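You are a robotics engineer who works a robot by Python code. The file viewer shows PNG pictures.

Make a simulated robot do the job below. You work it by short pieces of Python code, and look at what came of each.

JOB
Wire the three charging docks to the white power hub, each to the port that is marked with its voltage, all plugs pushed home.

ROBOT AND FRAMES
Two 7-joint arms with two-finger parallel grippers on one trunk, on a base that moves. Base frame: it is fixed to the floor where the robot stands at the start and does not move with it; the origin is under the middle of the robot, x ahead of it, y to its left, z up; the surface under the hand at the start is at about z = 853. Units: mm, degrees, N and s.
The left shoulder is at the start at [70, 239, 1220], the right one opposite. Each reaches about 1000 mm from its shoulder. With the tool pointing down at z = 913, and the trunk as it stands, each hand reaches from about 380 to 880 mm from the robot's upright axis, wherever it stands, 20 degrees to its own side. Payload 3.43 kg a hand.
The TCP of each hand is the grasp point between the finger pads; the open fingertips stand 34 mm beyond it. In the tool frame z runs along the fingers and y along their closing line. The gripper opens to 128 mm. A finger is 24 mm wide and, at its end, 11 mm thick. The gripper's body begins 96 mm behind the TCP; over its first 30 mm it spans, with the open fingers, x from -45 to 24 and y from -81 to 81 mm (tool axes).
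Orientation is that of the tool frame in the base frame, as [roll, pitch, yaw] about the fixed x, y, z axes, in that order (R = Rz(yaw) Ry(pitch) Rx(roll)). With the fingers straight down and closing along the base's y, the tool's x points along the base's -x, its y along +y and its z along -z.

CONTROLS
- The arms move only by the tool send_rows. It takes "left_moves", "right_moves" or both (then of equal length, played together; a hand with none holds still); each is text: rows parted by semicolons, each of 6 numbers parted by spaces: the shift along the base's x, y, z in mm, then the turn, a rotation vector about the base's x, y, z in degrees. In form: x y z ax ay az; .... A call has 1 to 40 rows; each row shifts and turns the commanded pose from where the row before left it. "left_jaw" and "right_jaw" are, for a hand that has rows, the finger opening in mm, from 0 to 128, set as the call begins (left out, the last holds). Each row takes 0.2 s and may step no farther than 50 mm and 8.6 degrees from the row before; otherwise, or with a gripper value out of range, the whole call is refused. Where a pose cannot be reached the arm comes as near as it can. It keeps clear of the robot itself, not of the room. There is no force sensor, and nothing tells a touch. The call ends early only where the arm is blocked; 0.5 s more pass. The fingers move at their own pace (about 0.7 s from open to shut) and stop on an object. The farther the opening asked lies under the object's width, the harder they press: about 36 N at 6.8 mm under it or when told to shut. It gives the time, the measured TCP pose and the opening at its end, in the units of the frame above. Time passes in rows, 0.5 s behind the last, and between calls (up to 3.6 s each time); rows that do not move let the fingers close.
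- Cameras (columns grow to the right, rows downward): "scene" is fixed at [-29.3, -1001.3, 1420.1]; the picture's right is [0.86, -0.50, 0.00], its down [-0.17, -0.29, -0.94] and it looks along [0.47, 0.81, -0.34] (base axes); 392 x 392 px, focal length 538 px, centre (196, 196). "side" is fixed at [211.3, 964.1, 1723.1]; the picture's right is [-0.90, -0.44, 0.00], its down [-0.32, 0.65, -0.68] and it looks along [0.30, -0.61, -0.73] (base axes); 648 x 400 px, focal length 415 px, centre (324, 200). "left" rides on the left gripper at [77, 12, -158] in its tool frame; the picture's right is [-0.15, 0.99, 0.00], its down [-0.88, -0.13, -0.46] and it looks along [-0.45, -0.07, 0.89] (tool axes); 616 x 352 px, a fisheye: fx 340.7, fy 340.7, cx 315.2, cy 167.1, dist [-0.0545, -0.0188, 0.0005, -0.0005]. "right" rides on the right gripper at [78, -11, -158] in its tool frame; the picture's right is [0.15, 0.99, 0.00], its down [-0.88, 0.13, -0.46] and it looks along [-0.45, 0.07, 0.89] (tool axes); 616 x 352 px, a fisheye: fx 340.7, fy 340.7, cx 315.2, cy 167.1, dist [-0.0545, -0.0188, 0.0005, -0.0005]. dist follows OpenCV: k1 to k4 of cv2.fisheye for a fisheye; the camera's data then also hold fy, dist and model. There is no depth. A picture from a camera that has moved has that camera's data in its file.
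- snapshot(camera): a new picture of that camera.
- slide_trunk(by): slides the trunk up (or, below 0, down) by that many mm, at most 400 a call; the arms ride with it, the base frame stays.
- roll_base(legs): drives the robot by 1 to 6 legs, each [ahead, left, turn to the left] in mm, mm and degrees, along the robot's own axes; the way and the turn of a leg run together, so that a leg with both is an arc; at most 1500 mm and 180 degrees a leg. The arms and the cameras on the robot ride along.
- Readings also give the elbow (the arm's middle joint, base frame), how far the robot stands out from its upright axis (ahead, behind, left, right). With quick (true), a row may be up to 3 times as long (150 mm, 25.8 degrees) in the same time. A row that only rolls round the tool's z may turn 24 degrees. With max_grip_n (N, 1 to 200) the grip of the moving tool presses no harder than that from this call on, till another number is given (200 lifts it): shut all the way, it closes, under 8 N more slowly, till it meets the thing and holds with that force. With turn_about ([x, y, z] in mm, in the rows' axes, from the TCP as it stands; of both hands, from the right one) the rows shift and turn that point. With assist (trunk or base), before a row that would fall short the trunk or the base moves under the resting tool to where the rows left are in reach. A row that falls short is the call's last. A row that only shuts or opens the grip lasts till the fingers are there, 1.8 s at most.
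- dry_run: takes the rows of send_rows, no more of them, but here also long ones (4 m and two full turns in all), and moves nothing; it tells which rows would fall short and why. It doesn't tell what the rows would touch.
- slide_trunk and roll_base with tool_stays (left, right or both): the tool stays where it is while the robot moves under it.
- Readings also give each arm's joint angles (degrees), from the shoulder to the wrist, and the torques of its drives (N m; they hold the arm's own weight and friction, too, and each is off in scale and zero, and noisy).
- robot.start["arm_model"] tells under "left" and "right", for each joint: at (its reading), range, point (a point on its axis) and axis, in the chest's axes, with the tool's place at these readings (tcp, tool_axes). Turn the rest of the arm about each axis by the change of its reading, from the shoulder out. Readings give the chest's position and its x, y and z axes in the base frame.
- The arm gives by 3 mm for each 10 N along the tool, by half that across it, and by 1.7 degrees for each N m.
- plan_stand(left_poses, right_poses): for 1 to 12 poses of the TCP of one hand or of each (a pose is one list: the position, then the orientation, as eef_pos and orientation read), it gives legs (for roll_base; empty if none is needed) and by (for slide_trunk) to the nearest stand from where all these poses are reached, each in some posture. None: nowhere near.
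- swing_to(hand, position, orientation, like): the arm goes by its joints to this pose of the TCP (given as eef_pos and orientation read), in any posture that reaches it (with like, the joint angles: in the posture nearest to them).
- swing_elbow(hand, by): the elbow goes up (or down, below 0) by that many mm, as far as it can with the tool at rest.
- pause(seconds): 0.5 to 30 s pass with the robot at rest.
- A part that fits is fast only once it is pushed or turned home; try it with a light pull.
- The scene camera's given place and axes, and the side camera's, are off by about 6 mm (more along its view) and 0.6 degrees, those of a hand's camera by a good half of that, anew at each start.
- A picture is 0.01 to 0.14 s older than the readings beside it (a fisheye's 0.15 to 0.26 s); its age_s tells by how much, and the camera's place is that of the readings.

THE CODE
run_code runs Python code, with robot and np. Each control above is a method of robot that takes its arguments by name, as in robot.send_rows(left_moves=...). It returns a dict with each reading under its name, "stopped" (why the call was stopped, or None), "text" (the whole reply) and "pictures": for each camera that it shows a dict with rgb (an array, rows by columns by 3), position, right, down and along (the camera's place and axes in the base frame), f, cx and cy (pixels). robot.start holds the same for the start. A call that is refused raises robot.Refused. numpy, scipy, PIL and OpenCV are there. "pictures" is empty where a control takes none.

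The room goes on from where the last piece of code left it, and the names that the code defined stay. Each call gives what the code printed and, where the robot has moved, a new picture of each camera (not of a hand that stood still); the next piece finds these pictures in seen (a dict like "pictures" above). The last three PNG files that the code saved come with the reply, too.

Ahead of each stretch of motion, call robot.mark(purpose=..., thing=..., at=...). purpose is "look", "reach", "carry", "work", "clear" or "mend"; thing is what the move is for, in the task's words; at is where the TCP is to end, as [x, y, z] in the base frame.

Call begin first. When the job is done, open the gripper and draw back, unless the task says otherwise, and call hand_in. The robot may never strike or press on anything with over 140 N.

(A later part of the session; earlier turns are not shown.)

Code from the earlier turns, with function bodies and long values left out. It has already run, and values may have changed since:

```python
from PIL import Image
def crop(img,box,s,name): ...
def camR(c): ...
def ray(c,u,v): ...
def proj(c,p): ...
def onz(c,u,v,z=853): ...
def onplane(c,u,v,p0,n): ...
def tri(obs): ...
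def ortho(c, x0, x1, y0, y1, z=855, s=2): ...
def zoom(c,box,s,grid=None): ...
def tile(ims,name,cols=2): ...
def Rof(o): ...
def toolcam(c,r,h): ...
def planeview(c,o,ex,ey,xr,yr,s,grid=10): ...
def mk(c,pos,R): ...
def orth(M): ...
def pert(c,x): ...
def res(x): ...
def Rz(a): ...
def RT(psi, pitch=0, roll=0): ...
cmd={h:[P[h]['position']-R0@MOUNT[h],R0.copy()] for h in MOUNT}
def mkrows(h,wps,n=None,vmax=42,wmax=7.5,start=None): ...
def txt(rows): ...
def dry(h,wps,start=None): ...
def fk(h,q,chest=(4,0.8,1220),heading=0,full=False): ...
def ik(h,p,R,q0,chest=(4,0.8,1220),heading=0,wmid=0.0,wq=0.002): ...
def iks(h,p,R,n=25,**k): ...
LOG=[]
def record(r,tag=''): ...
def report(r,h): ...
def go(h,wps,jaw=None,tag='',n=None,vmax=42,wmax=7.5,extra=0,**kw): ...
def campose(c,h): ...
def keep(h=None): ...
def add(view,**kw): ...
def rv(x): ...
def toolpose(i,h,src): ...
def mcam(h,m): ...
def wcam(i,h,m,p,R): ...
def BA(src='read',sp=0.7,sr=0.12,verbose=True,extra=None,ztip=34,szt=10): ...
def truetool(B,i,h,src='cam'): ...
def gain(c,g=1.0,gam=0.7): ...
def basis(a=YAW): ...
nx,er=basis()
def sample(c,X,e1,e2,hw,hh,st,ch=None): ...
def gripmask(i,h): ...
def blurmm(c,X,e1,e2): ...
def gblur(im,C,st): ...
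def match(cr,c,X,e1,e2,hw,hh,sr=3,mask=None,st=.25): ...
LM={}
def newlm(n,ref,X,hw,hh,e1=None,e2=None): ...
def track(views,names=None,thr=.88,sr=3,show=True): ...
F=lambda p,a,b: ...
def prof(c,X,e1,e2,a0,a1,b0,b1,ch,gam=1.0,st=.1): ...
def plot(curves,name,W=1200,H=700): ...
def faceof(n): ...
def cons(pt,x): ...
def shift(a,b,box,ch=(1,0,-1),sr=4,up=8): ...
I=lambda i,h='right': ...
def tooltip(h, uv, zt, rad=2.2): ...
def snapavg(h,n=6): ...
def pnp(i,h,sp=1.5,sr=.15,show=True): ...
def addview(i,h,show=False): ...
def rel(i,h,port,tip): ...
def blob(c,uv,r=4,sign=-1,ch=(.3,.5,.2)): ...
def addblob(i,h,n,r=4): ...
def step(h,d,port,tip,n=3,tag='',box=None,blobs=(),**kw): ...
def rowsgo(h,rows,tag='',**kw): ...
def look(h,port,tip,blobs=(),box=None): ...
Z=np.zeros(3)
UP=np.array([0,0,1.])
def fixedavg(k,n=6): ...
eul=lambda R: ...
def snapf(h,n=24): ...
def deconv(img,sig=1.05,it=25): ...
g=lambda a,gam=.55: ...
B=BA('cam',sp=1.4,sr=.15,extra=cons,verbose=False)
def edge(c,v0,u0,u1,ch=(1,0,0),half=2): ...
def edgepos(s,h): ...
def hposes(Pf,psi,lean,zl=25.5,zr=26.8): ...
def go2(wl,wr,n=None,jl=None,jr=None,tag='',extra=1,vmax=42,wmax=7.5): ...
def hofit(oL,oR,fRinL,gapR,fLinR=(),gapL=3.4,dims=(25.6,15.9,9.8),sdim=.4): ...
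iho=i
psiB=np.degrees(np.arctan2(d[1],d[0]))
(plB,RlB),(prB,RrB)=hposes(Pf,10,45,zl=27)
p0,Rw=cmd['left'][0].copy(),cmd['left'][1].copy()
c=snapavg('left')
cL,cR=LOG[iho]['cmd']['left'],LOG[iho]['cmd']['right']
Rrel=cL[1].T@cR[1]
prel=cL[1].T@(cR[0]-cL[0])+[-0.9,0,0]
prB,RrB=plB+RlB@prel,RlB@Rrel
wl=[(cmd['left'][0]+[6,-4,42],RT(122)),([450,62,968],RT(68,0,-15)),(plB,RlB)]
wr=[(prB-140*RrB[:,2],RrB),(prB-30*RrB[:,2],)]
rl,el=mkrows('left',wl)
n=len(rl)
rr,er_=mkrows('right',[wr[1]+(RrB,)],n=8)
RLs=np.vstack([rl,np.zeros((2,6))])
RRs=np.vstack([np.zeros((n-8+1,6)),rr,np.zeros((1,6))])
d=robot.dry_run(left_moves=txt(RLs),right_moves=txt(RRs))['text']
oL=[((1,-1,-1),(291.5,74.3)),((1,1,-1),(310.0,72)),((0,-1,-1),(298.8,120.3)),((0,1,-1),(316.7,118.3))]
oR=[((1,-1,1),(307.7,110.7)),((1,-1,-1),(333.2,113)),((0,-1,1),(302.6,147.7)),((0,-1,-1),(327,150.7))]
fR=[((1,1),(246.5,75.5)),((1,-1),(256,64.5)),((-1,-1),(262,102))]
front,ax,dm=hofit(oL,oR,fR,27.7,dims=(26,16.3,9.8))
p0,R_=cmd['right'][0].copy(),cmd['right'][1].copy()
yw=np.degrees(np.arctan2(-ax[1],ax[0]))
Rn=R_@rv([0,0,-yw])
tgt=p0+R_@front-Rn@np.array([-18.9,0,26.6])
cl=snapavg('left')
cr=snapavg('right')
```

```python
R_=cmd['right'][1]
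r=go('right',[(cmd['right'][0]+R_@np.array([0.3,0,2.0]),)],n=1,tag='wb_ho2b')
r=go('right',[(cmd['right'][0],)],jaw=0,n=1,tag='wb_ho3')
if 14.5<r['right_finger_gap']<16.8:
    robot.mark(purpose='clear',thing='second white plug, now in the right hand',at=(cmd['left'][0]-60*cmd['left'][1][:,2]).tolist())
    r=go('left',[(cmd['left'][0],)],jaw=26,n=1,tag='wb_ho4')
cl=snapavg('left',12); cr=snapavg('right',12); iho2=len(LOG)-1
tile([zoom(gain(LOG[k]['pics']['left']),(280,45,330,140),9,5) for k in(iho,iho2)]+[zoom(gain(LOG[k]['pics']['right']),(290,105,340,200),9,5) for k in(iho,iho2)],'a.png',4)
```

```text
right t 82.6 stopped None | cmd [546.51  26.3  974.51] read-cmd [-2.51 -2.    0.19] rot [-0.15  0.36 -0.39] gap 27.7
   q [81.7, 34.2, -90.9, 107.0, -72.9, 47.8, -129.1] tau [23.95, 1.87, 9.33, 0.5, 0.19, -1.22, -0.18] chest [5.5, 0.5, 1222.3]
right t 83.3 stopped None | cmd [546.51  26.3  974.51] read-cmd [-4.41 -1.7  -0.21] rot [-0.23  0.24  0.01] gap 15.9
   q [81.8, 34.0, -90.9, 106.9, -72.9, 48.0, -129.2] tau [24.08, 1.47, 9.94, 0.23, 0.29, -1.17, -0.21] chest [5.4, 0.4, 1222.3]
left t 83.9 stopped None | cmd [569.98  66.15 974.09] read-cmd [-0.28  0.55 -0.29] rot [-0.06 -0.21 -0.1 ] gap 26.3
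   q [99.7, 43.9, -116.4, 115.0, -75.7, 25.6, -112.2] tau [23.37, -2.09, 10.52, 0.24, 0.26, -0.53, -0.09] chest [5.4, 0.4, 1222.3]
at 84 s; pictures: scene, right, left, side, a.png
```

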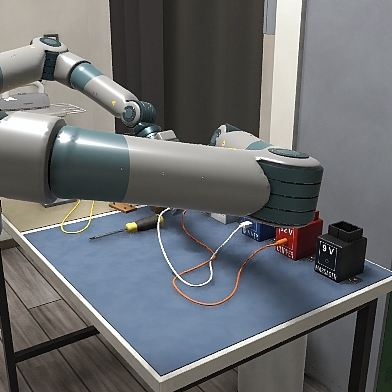

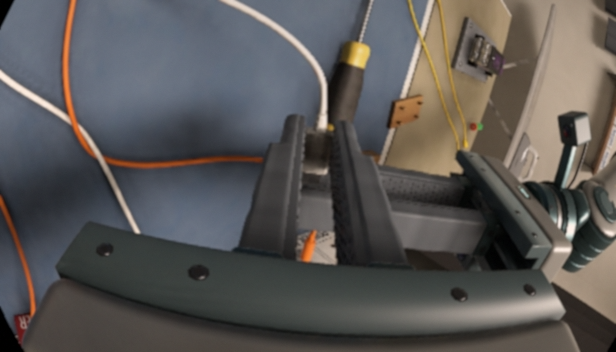

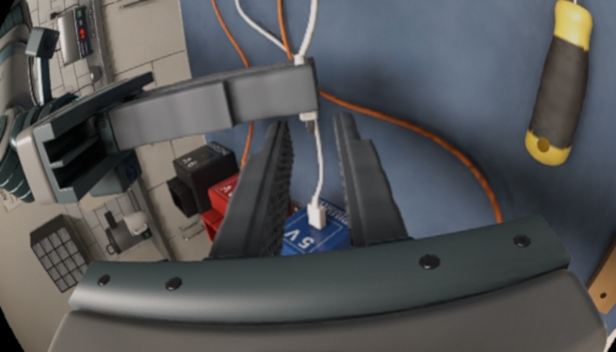

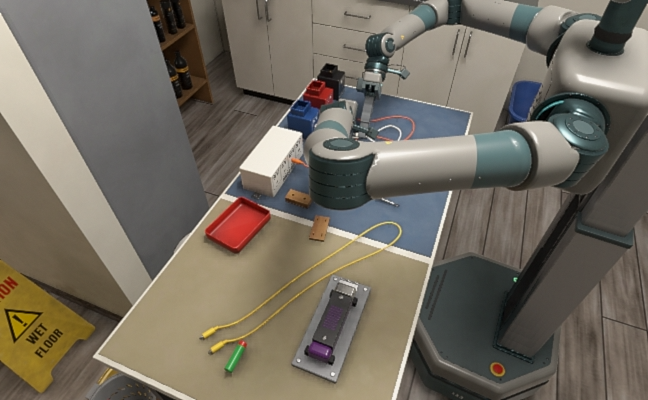

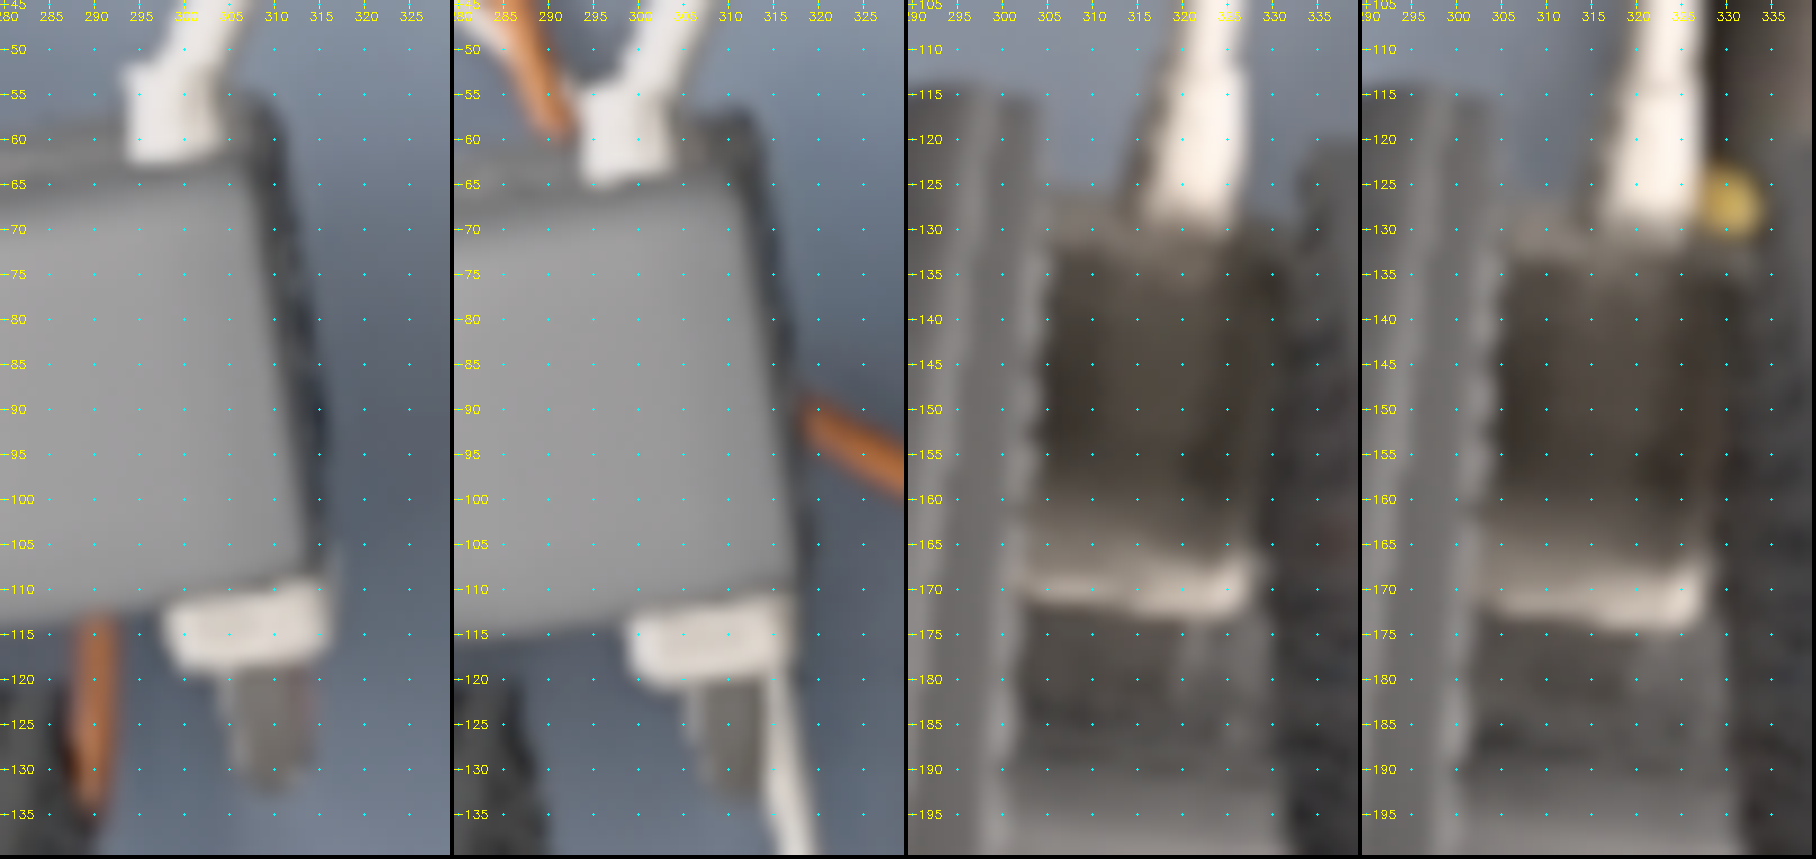

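```python
a,b=LOG[iho]['pics']['left'],LOG[iho2]['pics']['left']
print('body L edge',edge(a,115,295,302,half=1),edge(b,117,296,303,half=1),'finger',edge(a,85,307,313.5),edge(b,87,310,317))
print('relief',edge(a,57,290,297,half=1),edge(b,59,291,298,half=1),'step',shift(a['rgb'],b['rgb'],(210,72,235,120),ch=(.3,.5,.2),sr=7))
print('right cam',shift(LOG[iho]['pics']['right']['rgb'],LOG[iho2]['pics']['right']['rgb'],(305,163,331,177),ch=(.3,.5,.2)))
sd_=fixedavg('side')
im=ortho(sd_,480,720,600,840,z=861,s=4); im2=ortho(B['cs'][(0,'left')],480,720,600,840,z=861,s=4)
tile([im,im2],'a.png')
```

```text
body L edge 298.2878799295285 299.2206752629129 finger 310.19578140017137 314.33469947734164
relief 293.97009489234 294.02783488918607 step (np.float64(4.375), np.float64(1.375), 0.997)
right cam (np.float64(0.125), np.float64(1.25), 0.986)
at 84 s; pictures: a.png
```

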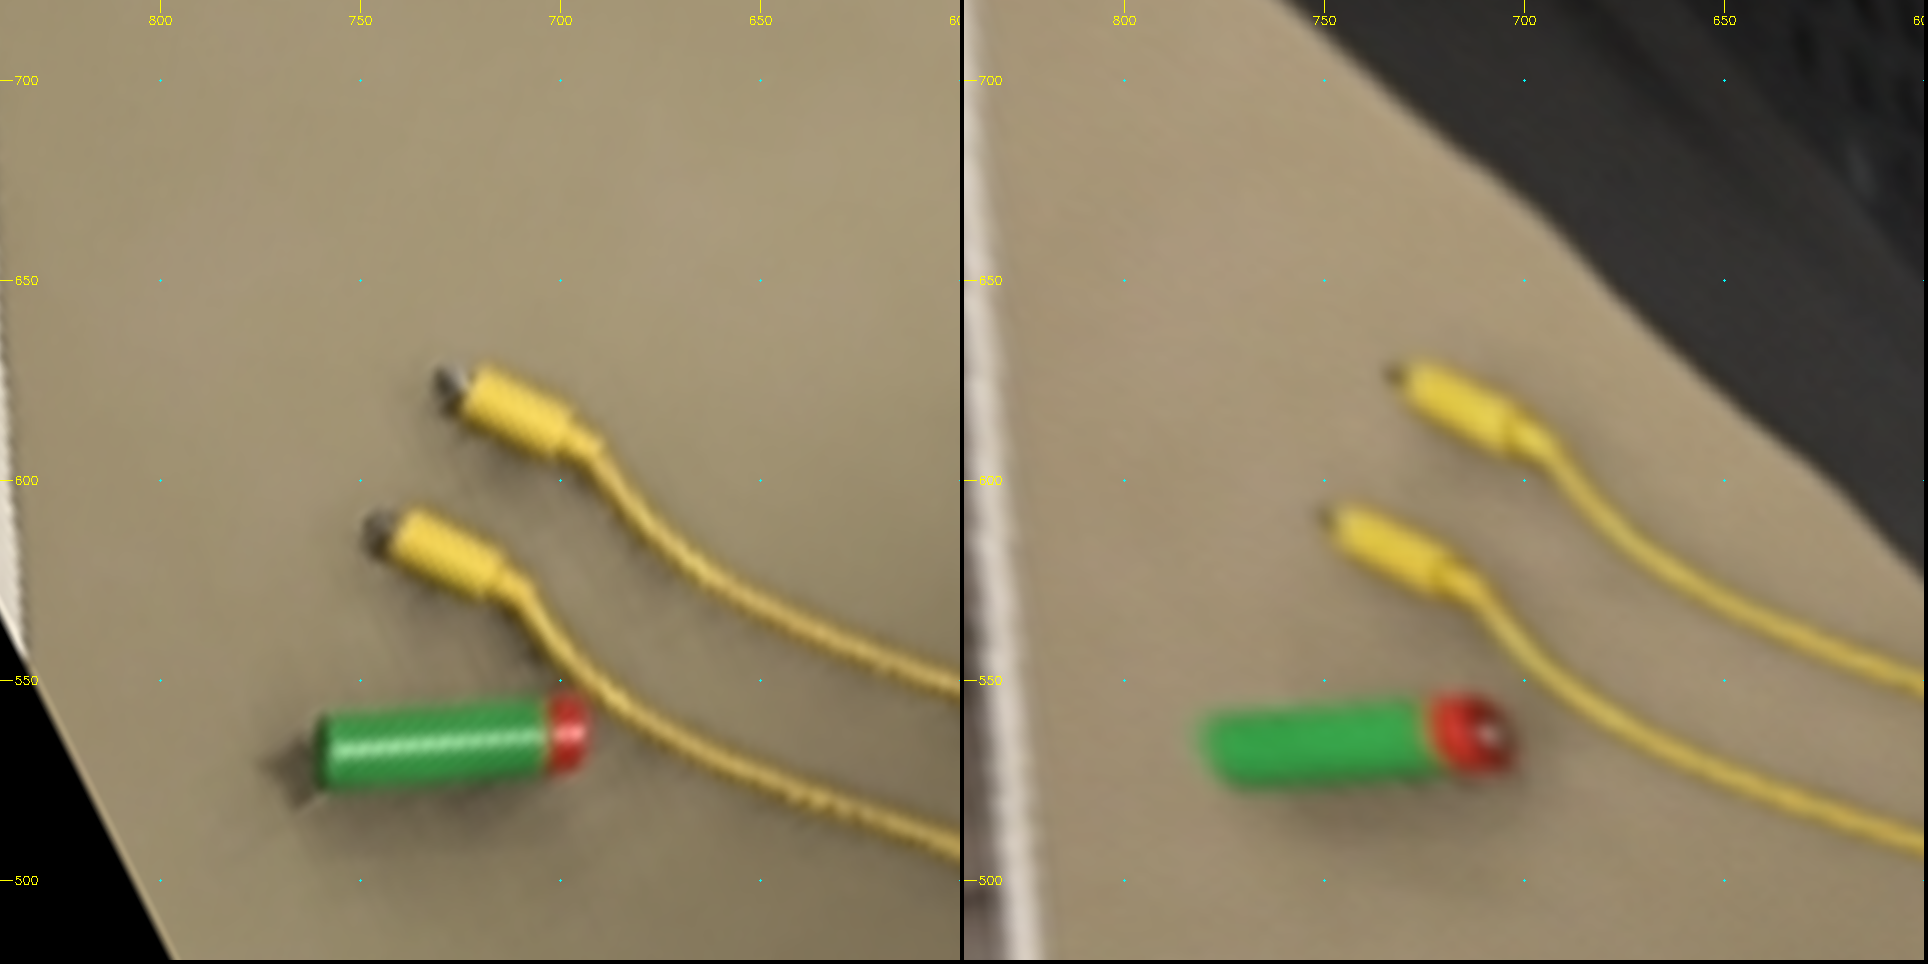

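```python
TIPW2=np.array([-28.5,-0.05,25.3]); Rg=RT(4.3)
tgt=B['pt']['h5']-Rg@TIPW2-6*nx-np.array([-3.6,-2.6,0.2]); print(tgt)
pl,Rl=cmd['left']
robot.mark(purpose='carry',thing='white plug to the hub 5 V port',at=tgt.tolist())
rl1,e1=mkrows('left',[(pl-45*Rl[:,2],)],n=2)
hY=Rz(65)[:,0]; gY1=np.array([618,712,888.])-5*hY
wl=[([570,230,1050],RT(18,0,-28)),([590,520,1030],RT(48,0,-5)),(gY1+[-6,-25,75],RT(63)),(gY1+[0,0,45],RT(65))]
wr=[([610,70,958],RT(8,0,20)),(tgt-22*nx+[0,0,3],Rg),(tgt,)]
rl2,el=mkrows('left',wl,start=e1,vmax=47); rr2,er_=mkrows('right',wr,n=12); print(len(rl2),len(rr2))
RLs=np.vstack([rl1,rl2,np.zeros((1,6))]); RRs=np.vstack([np.zeros((3,6)),rr2]); RRs=np.vstack([RRs,np.zeros((len(RLs)-len(RRs),6))])
d=robot.dry_run(left_moves=txt(RLs),right_moves=txt(RRs))['text']; print(d)
if 'every row' in d:
    r=robot.send_rows(left_moves=txt(RLs),right_moves=txt(RRs),left_jaw=28); cmd['left'],cmd['right']=el,er_; report(r,'left'); report(r,'right'); record(r,'wb_pre')
    snapavg('left'); look('right','h5',TIPW2,blobs=('w1','w2'),box=(285,125,345,230))
```

```text
[686.04 117.88 919.16]
15 12
every row is in reach
left t 88.6 stopped None | cmd [615.89 707.47 933.  ] read-cmd [ 0.71 -0.57 -1.7 ] rot [-0.05  0.13 -0.1 ] gap 28.1
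   q [100.4, 61.5, -121.1, 52.7, -72.3, 75.8, -127.6] tau [22.05, -3.94, 7.66, -2.0, -0.03, 0.12, -0.01] chest [5.5, 2.9, 1219.2]
right t 88.6 stopped None | cmd [686.04 117.88 919.16] read-cmd [-3.24 -2.48  1.54] rot [-0.  -0.  -0.1] gap 15.8
   q [92.1, -6.0, -106.2, 57.2, -79.3, 77.1, -122.5] tau [29.61, 1.71, 7.18, -2.77, -0.08, -0.5, -0.14] chest [5.5, 2.9, 1219.2]
pnp (50, 'right') 8 d [-1.26 -0.42 -1.72  0.01 -0.   -0.06] +- [0.11 0.27 0.17 0.11 0.14 0.08] rms px 0.1485227865178772
w1 [544.33  92.81] [544.3  93. ]
w2 [530.38 135.93] [530.3 136. ]
pnp (50, 'right') 10 d [-1.27 -0.49 -1.7   0.04  0.01 -0.03] +- [0.11 0.23 0.14 0.1  0.12 0.06] rms px 0.1386135748582053
port - tip: ahead 4.81 right -0.42 up -0.40  tool rot err [ 0.07 -0.02 -0.1 ] true-cmd [-2.39 -2.91  0.59] port px [309.59 188.36]
at 89 s; pictures: scene, right, left, side, a.png
```

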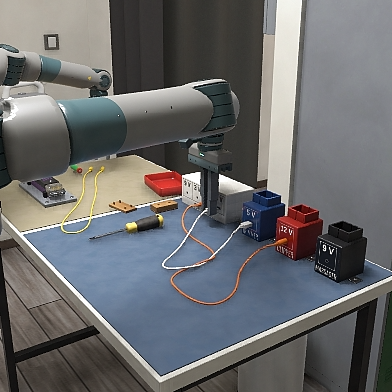

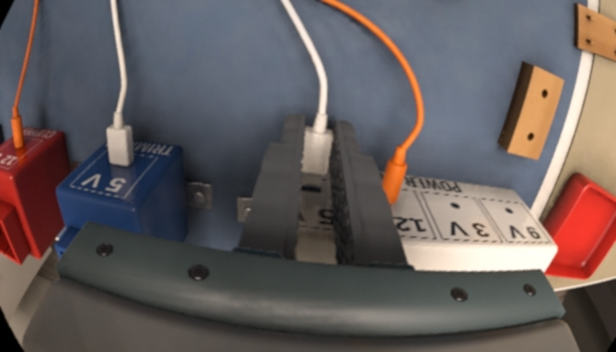

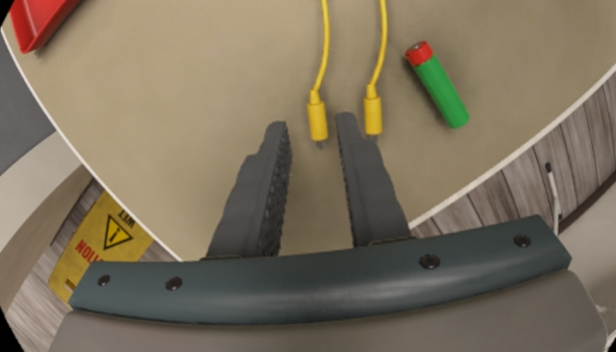

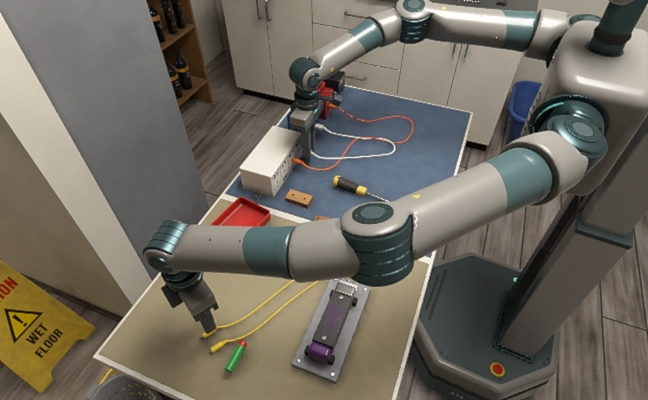

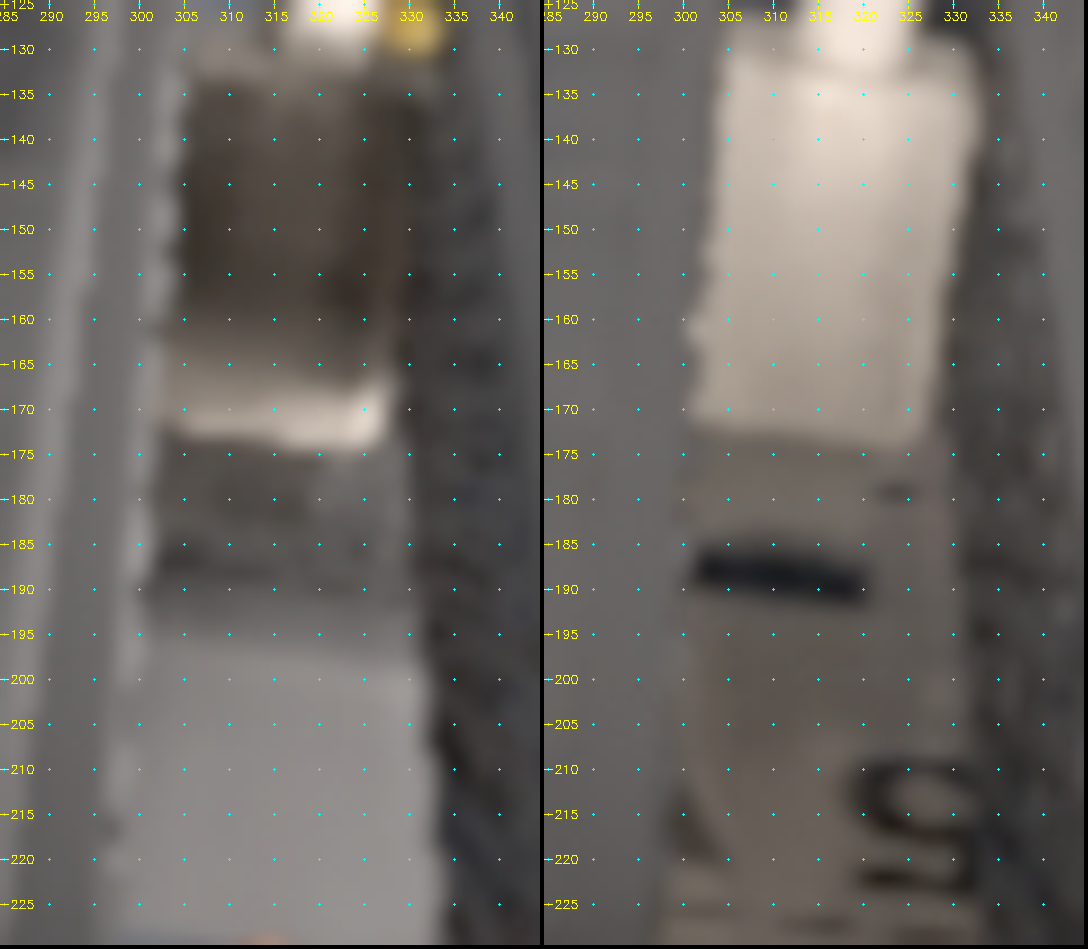

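```python
LM.pop('h5',None); LM.pop('b5',None)
robot.mark(purpose='work',thing='white plug into the hub 5 V port',at=(cmd['right'][0]+14*nx).tolist())
rowsgo('right',[1.2*nx-0.35*UP-0.3*er,2.6*nx,3*nx,3*nx,Z],tag='wb_in1'); d=look('right','h5',TIPW2,blobs=('w1','w2'),box=(285,125,345,230))
if d@nx<-2.4:
    rem=8.8+d@nx
    rowsgo('right',[(rem+6)/4*nx]*4+[Z],tag='wb_in2'); d=look('right','h5',TIPW2,blobs=('w1','w2'),box=(285,125,345,230))
```

```text
right t 89.8 stopped None | cmd [695.79 118.91 918.81] read-cmd [-4.99 -1.91  0.49] rot [-0.02  0.3  -0.1 ] gap 15.8
   q [91.5, -7.4, -105.9, 53.1, -78.8, 78.0, -125.2] tau [28.72, 2.92, 5.88, -4.73, -1.31, -1.78, -0.21] chest [3.5, 4.0, 1220.3]
pnp (51, 'right') 8 d [-1.21  0.16 -0.64  0.02 -0.02  0.01] +- [0.11 0.27 0.16 0.11 0.14 0.07] rms px 0.15140950963817906
w1 [545.53  83.85] [545.5  84.1]
w2 [532.27 127.37] [532.2 127.4]
pnp (51, 'right') 10 d [-1.22  0.08 -0.62  0.05 -0.    0.04] +- [0.11 0.24 0.15 0.1  0.12 0.06] rms px 0.1419956289912334
port - tip: ahead -2.33 right 0.41 up -0.46  tool rot err [-0.02  0.35 -0.1 ] true-cmd [-4.92 -2.54  1.18] port px [309.86 178.21]
at 90 s; pictures: scene, right, side, a.png
```

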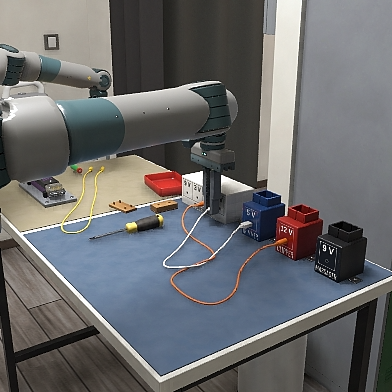

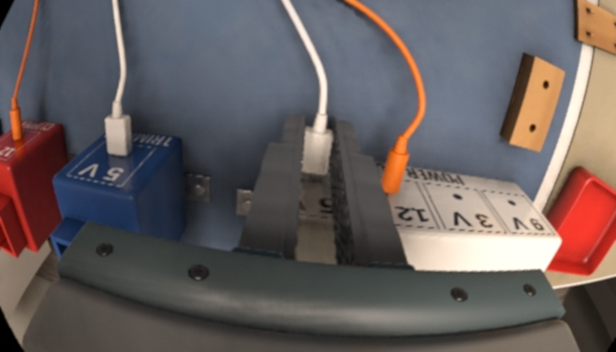

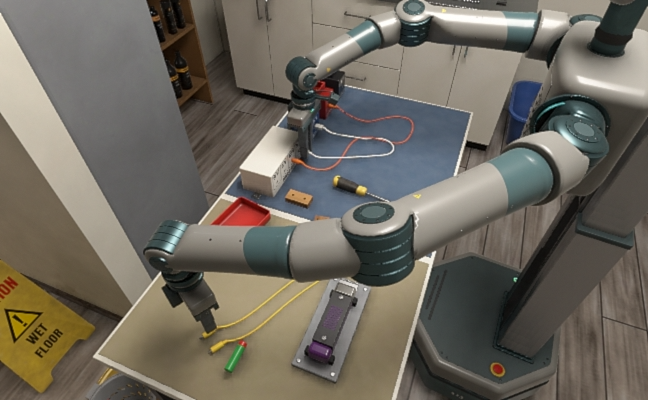

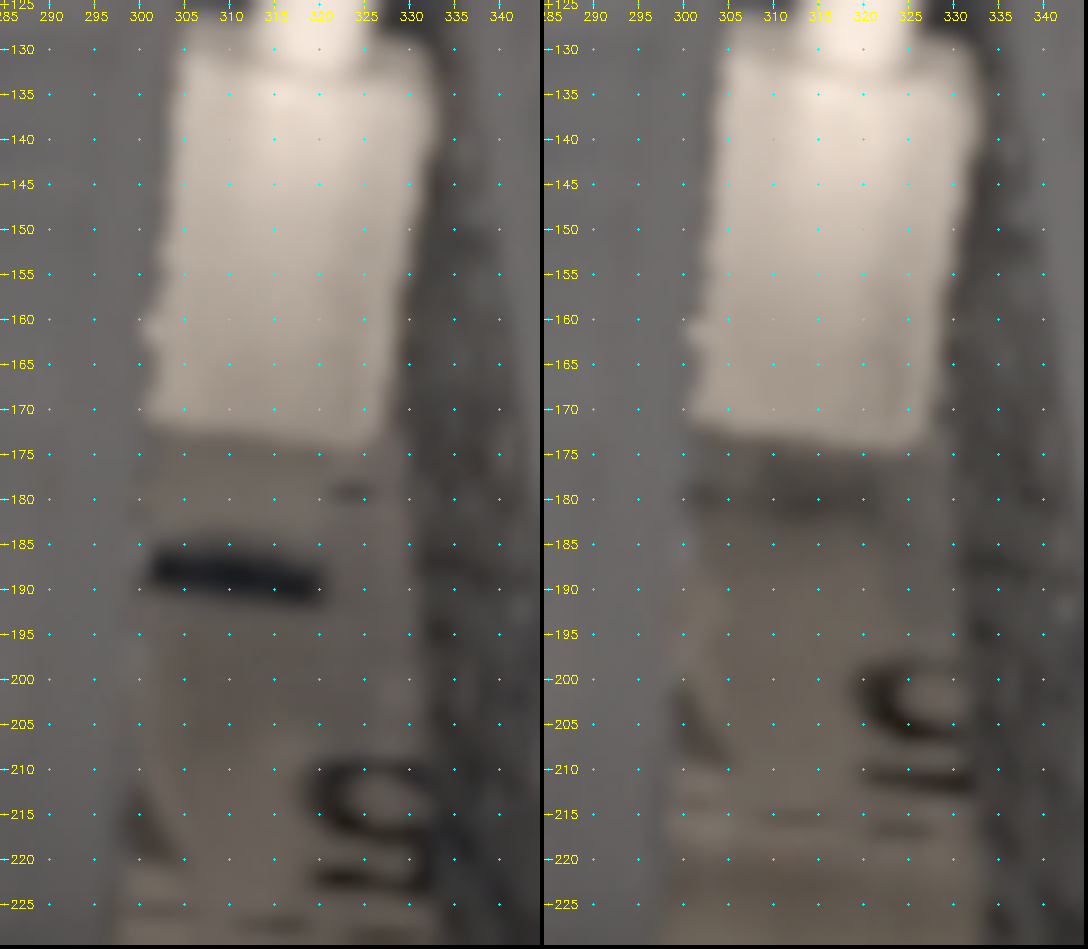

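```python
rowsgo('right',[3*nx+0.3*UP,3.4*nx,3.4*nx,2.8*nx,Z],tag='wb_in2'); d=look('right','h5',TIPW2,blobs=('w1','w2'),box=(285,125,345,230))
def force(r,h,base):
    t=np.array(r[h+'_joint torques']); return np.hypot(t[4]-base[0],t[5]-base[1])/0.263
print('force',force(LOG[-1]['r'],'right',(-0.08,-0.5)))
if d@nx<-8.4:
    rowsgo('right',[-4.5*nx,-4.5*nx,-3.3*nx,Z],tag='wb_pull'); d=look('right','h5',TIPW2,blobs=('w1','w2'),box=(285,125,345,230))
```

```text
right t 91.0 stopped None | cmd [708.35 119.86 919.11] read-cmd [-11.95  -2.36   1.79] rot [-0.49  1.17 -0.1 ] gap 15.8
   q [90.6, -9.4, -105.7, 47.4, -77.9, 79.9, -128.8] tau [33.67, 4.32, 6.56, -8.62, -3.73, -6.06, -0.34] chest [1.8, 2.2, 1218.8]
pnp (52, 'right') 8 d [-0.4  -0.87 -1.48  0.05 -0.03 -0.1 ] +- [0.11 0.28 0.16 0.12 0.15 0.08] rms px 0.1984485653002197
w1 [546.95  76.77] [547.   77.1]
w2 [534.52 120.6 ] [534.5 120.7]
pnp (52, 'right') 10 d [-0.41 -0.98 -1.47  0.09 -0.03 -0.07] +- [0.11 0.24 0.15 0.11 0.12 0.06] rms px 0.18432353876330354
port - tip: ahead -8.51 right 0.46 up -0.37  tool rot err [-0.42  1.23 -0.04] true-cmd [-10.93  -2.82   1.24] port px [311.21 169.27]
force 25.28905885089316
right t 91.9 stopped None | cmd [696.08 118.94 919.11] read-cmd [-0.08 -2.44  0.89] rot [ 0.02 -0.3  -0.1 ] gap 15.8
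   q [91.5, -7.5, -105.9, 52.7, -79.2, 77.8, -125.2] tau [27.09, 0.17, 6.46, -1.36, 0.44, -0.46, -0.17] chest [6.2, 1.9, 1220.1]
pnp (53, 'right') 7 d [-0.11 -1.89  0.59 -0.04 -0.01 -0.02] +- [0.12 0.27 0.19 0.12 0.14 0.08] rms px 0.1908183539215737
w1 [548.35  76.46] [548.   76.6]
w2 [535.32 120.09] [535.1 120.1]
pnp (53, 'right') 9 d [-0.12 -1.95  0.66 -0.01  0.05 -0.  ] +- [0.12 0.22 0.17 0.1  0.13 0.06] rms px 0.181503369689722
port - tip: ahead -8.61 right 0.29 up -0.53  tool rot err [-0.05 -0.1  -0.06] true-cmd [ 0.85 -2.21  0.74] port px [311.51 169.18]
at 92 s; pictures: scene, right, side, a.png
```

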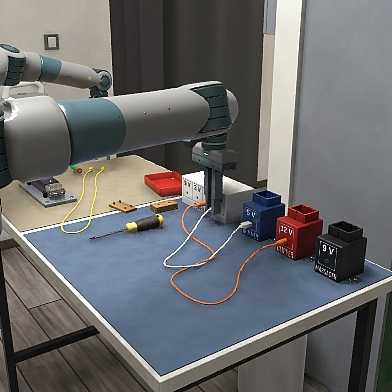

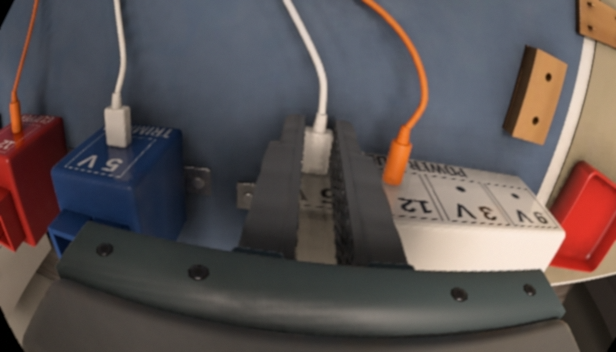

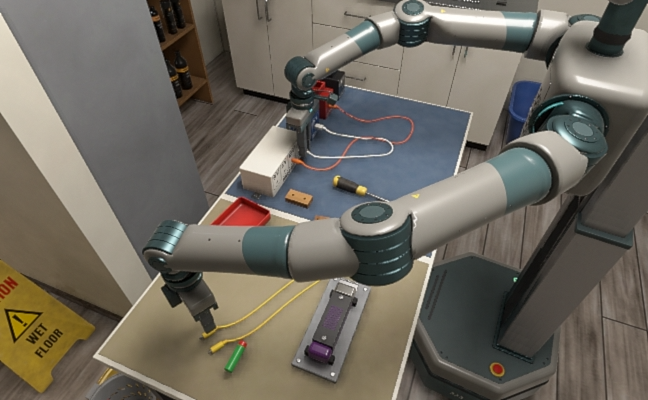

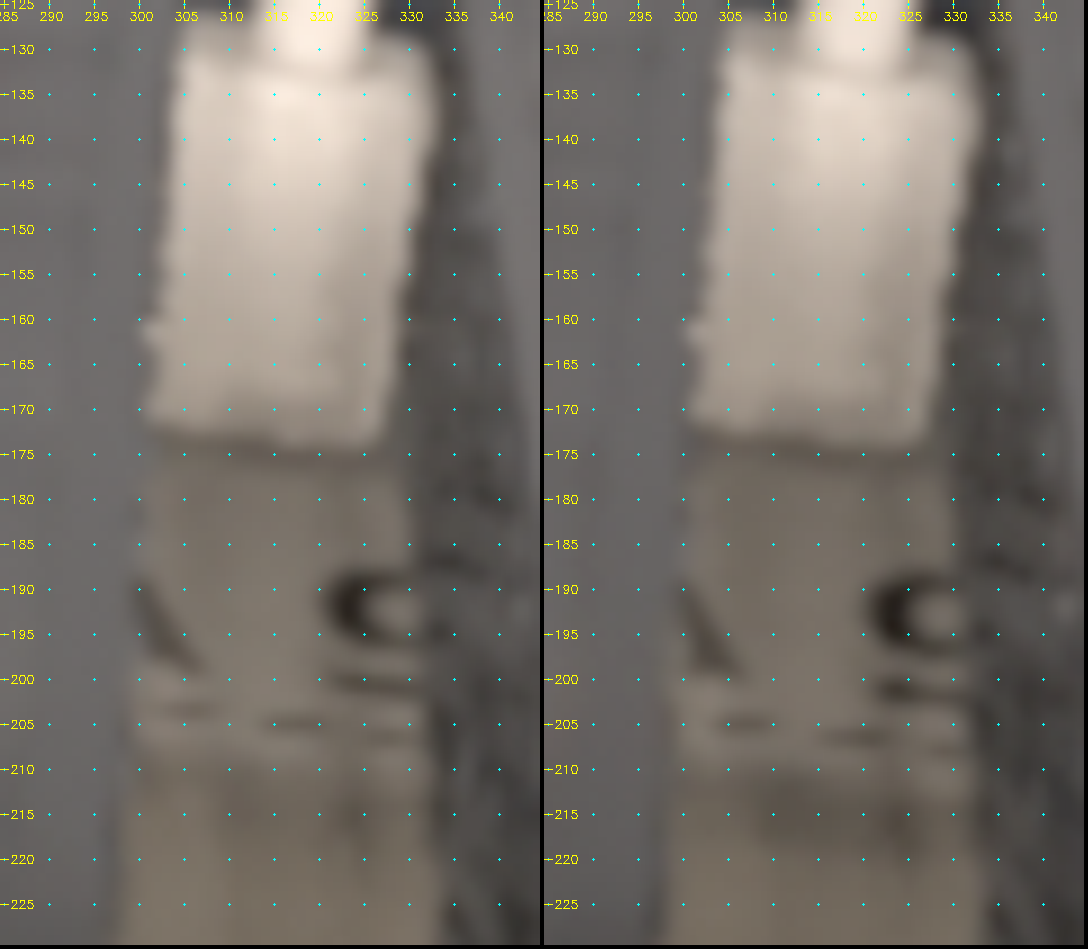

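```python
rowsgo('right',[-1.2*nx,Z],tag='wb_pull2'); d=look('right','h5',TIPW2,blobs=('w1','w2'),box=(285,125,345,230)); print('force',force(LOG[-1]['r'],'right',(-0.08,-0.5)))
cl=snapavg('left'); iy0=len(LOG)-1
Image.fromarray(zoom(gain(cl,1,1),(295,70,400,165),10,5)).save('a.png')
```

```text
right t 92.4 stopped None | cmd [694.89 118.85 919.11] read-cmd [ 0.91 -2.45  0.79] rot [ 0.14 -0.59 -0.2 ] gap 15.8
   q [91.7, -7.2, -106.0, 53.6, -79.5, 77.4, -124.7] tau [26.59, -1.15, 6.49, -0.09, 1.34, 0.6, -0.17] chest [5.9, 4.4, 1219.6]
pnp (54, 'right') 7 d [-0.37  0.15  0.16  0.01 -0.01 -0.08] +- [0.13 0.27 0.19 0.12 0.14 0.08] rms px 0.2132291901912109
w1 [548.6   76.18] [548.3  76.4]
w2 [535.46 119.79] [535.2 119.8]
pnp (54, 'right') 9 d [-0.39  0.08  0.23  0.05  0.05 -0.06] +- [0.13 0.22 0.17 0.11 0.13 0.06] rms px 0.19956097495299782
port - tip: ahead -8.56 right 0.26 up -0.56  tool rot err [ 0.05 -0.45 -0.13] true-cmd [ 1.84 -2.18  0.59] port px [311.54 169.27]
force 6.829727184583333
at 92 s; pictures: scene, side, a.png
```

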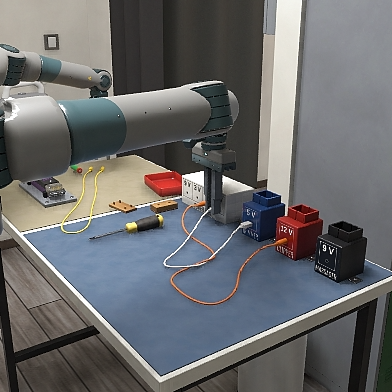

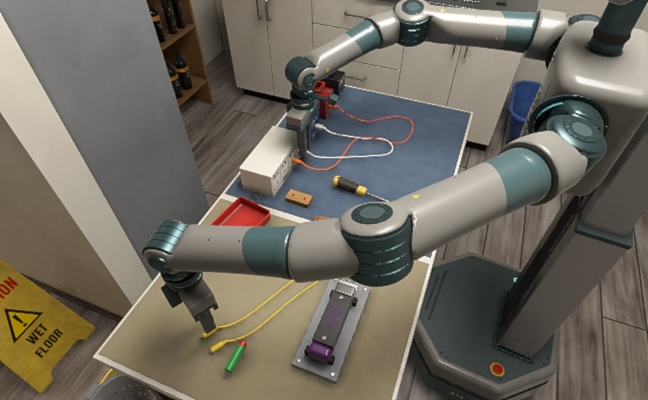

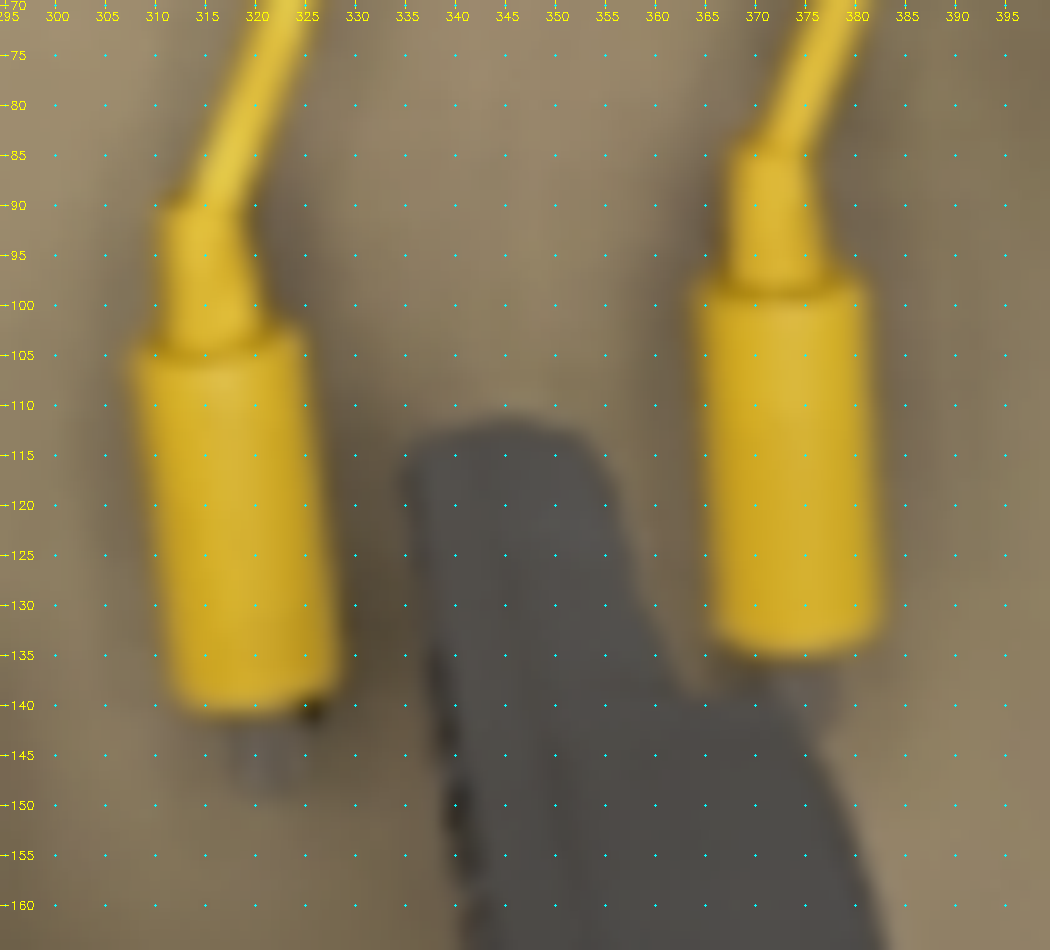

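```python
tL=mcam('left',B['m']['left']); za=933-(B['zt']+0.3+6)
for nm,uv,z in [('rear rim',(316,105),za-6),('front rim',(320.3,141),za-5.7),('axis a',(316.8,110),za),('axis b',(319.9,135),za),('tip',(321.5,149.5),za-2.2),('Y2 rear',(372.7,99),za-6),('Y2 front',(374.3,135.3),za-5.7)]: print(nm,onz(tL,*uv,z))
print(campose(cl,'left')[0]-cmd['left'][0])
q0=np.array(LOG[-1]['r']['left_joint angles']); ch=np.array([5,1,1220.])
path=[((600,690,930),65,0),((540,560,1030),55,0),((460,400,1170),40,0),((450,330,1230),30,0)]
for p_,a,hd in path+[((540,137,1230),8,-22),((600,-60,1150),4,-22),((670,-220,1000),4,-22),((700,-263,921),4.3,-22),((730,-262,921),4.3,-22),((600,200,1050),30,-22),((580,724,887),65,-22),((690,267,921),4.3,-22)]:
    q0,e=ik('left',np.array(p_,float),RT(a),q0,chest=ch,heading=hd,wmid=.3); print(p_,a,hd,q0.round(0),round(e,1),fk('left',q0,ch,hd,True)[2][3].round(0))
```

```text
rear rim [ 7.63  3.05 65.94]
front rim [-19.37   2.31  66.24]
axis a [ 2.11  2.84 71.94]
axis b [-17.03   2.4   71.94]
tip [-27.62   2.1   69.74]
Y2 rear [ 6.95 42.12 65.94]
Y2 front [-20.18  41.1   66.24]
[ 0.6  -1.82 -1.14]
(600, 690, 930) 65 0 [  90.   66. -100.   60.  -85.   81. -122.] 0.0 [ 273.  618. 1215.]
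(540, 560, 1030) 55 0 [ 100.   75.  -96.   95.  -87.   94. -105.] 0.0 [ 213.  644. 1242.]
(460, 400, 1170) 40 0 [123.  69. -99. 117. -70. 104. -90.] 0.0 [ 227.  628. 1314.]
(450, 330, 1230) 30 0 [ 131.   60. -100.  117.  -60.  103.  -91.] 0.0 [ 258.  593. 1375.]
(540, 137, 1230) 8 -22 [ 132.   59. -101.  117.  -60.  102.  -91.] 0.0 [ 461.  454. 1378.]
(600, -60, 1150) 4 -22 [ 117.   35. -104.  101.  -68.   88.  -90.] 0.0 [ 545.  274. 1384.]
(670, -220, 1000) 4 -22 [  98.   13. -103.   71.  -78.   82.  -98.] 0.0 [ 570.  101. 1275.]
(700, -263, 921) 4.3 -22 [  89.    5. -100.   52.  -85.   81. -106.] 0.0 [ 554.   38. 1206.]
(730, -262, 921) 4.3 -22 [  87.    2.  -98.   42.  -86.   83. -114.] 0.0 [ 545.   18. 1196.]
(600, 200, 1050) 30 -22 [104.  72. -96. 119. -83.  94. -80.] 0.0 [ 454.  504. 1258.]
(580, 724, 887) 65 -22 [  71.   99.  -95.   64.  -76.   70. -131.] 0.0 [ 281.  608. 1230.]
(690, 267, 921) 4.3 -22 [  83.   72.  -91.  101.  -94.   83. -125.] 0.0 [ 454.  505. 1200.]
at 92 s; pictures: none, as the robot has not moved
```

```python
import inspect
from PIL import Image
cs_=fixedavg('side'); cc_=fixedavg('scene')
Image.fromarray(np.clip(cs_['rgb'],0,255).astype(np.uint8)).resize((1296,800),Image.BICUBIC).save('a.png')
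Image.fromarray(np.clip(cc_['rgb'],0,255).astype(np.uint8)).resize((980,980),Image.BICUBIC).save('b.png')
Image.fromarray(np.clip(LOG[iy0]['pics']['left']['rgb'],0,255).astype(np.uint8)).resize((1232,704),Image.BICUBIC).save('c.png')
```

```text
at 92 s; pictures: a.png, b.png, c.png
```

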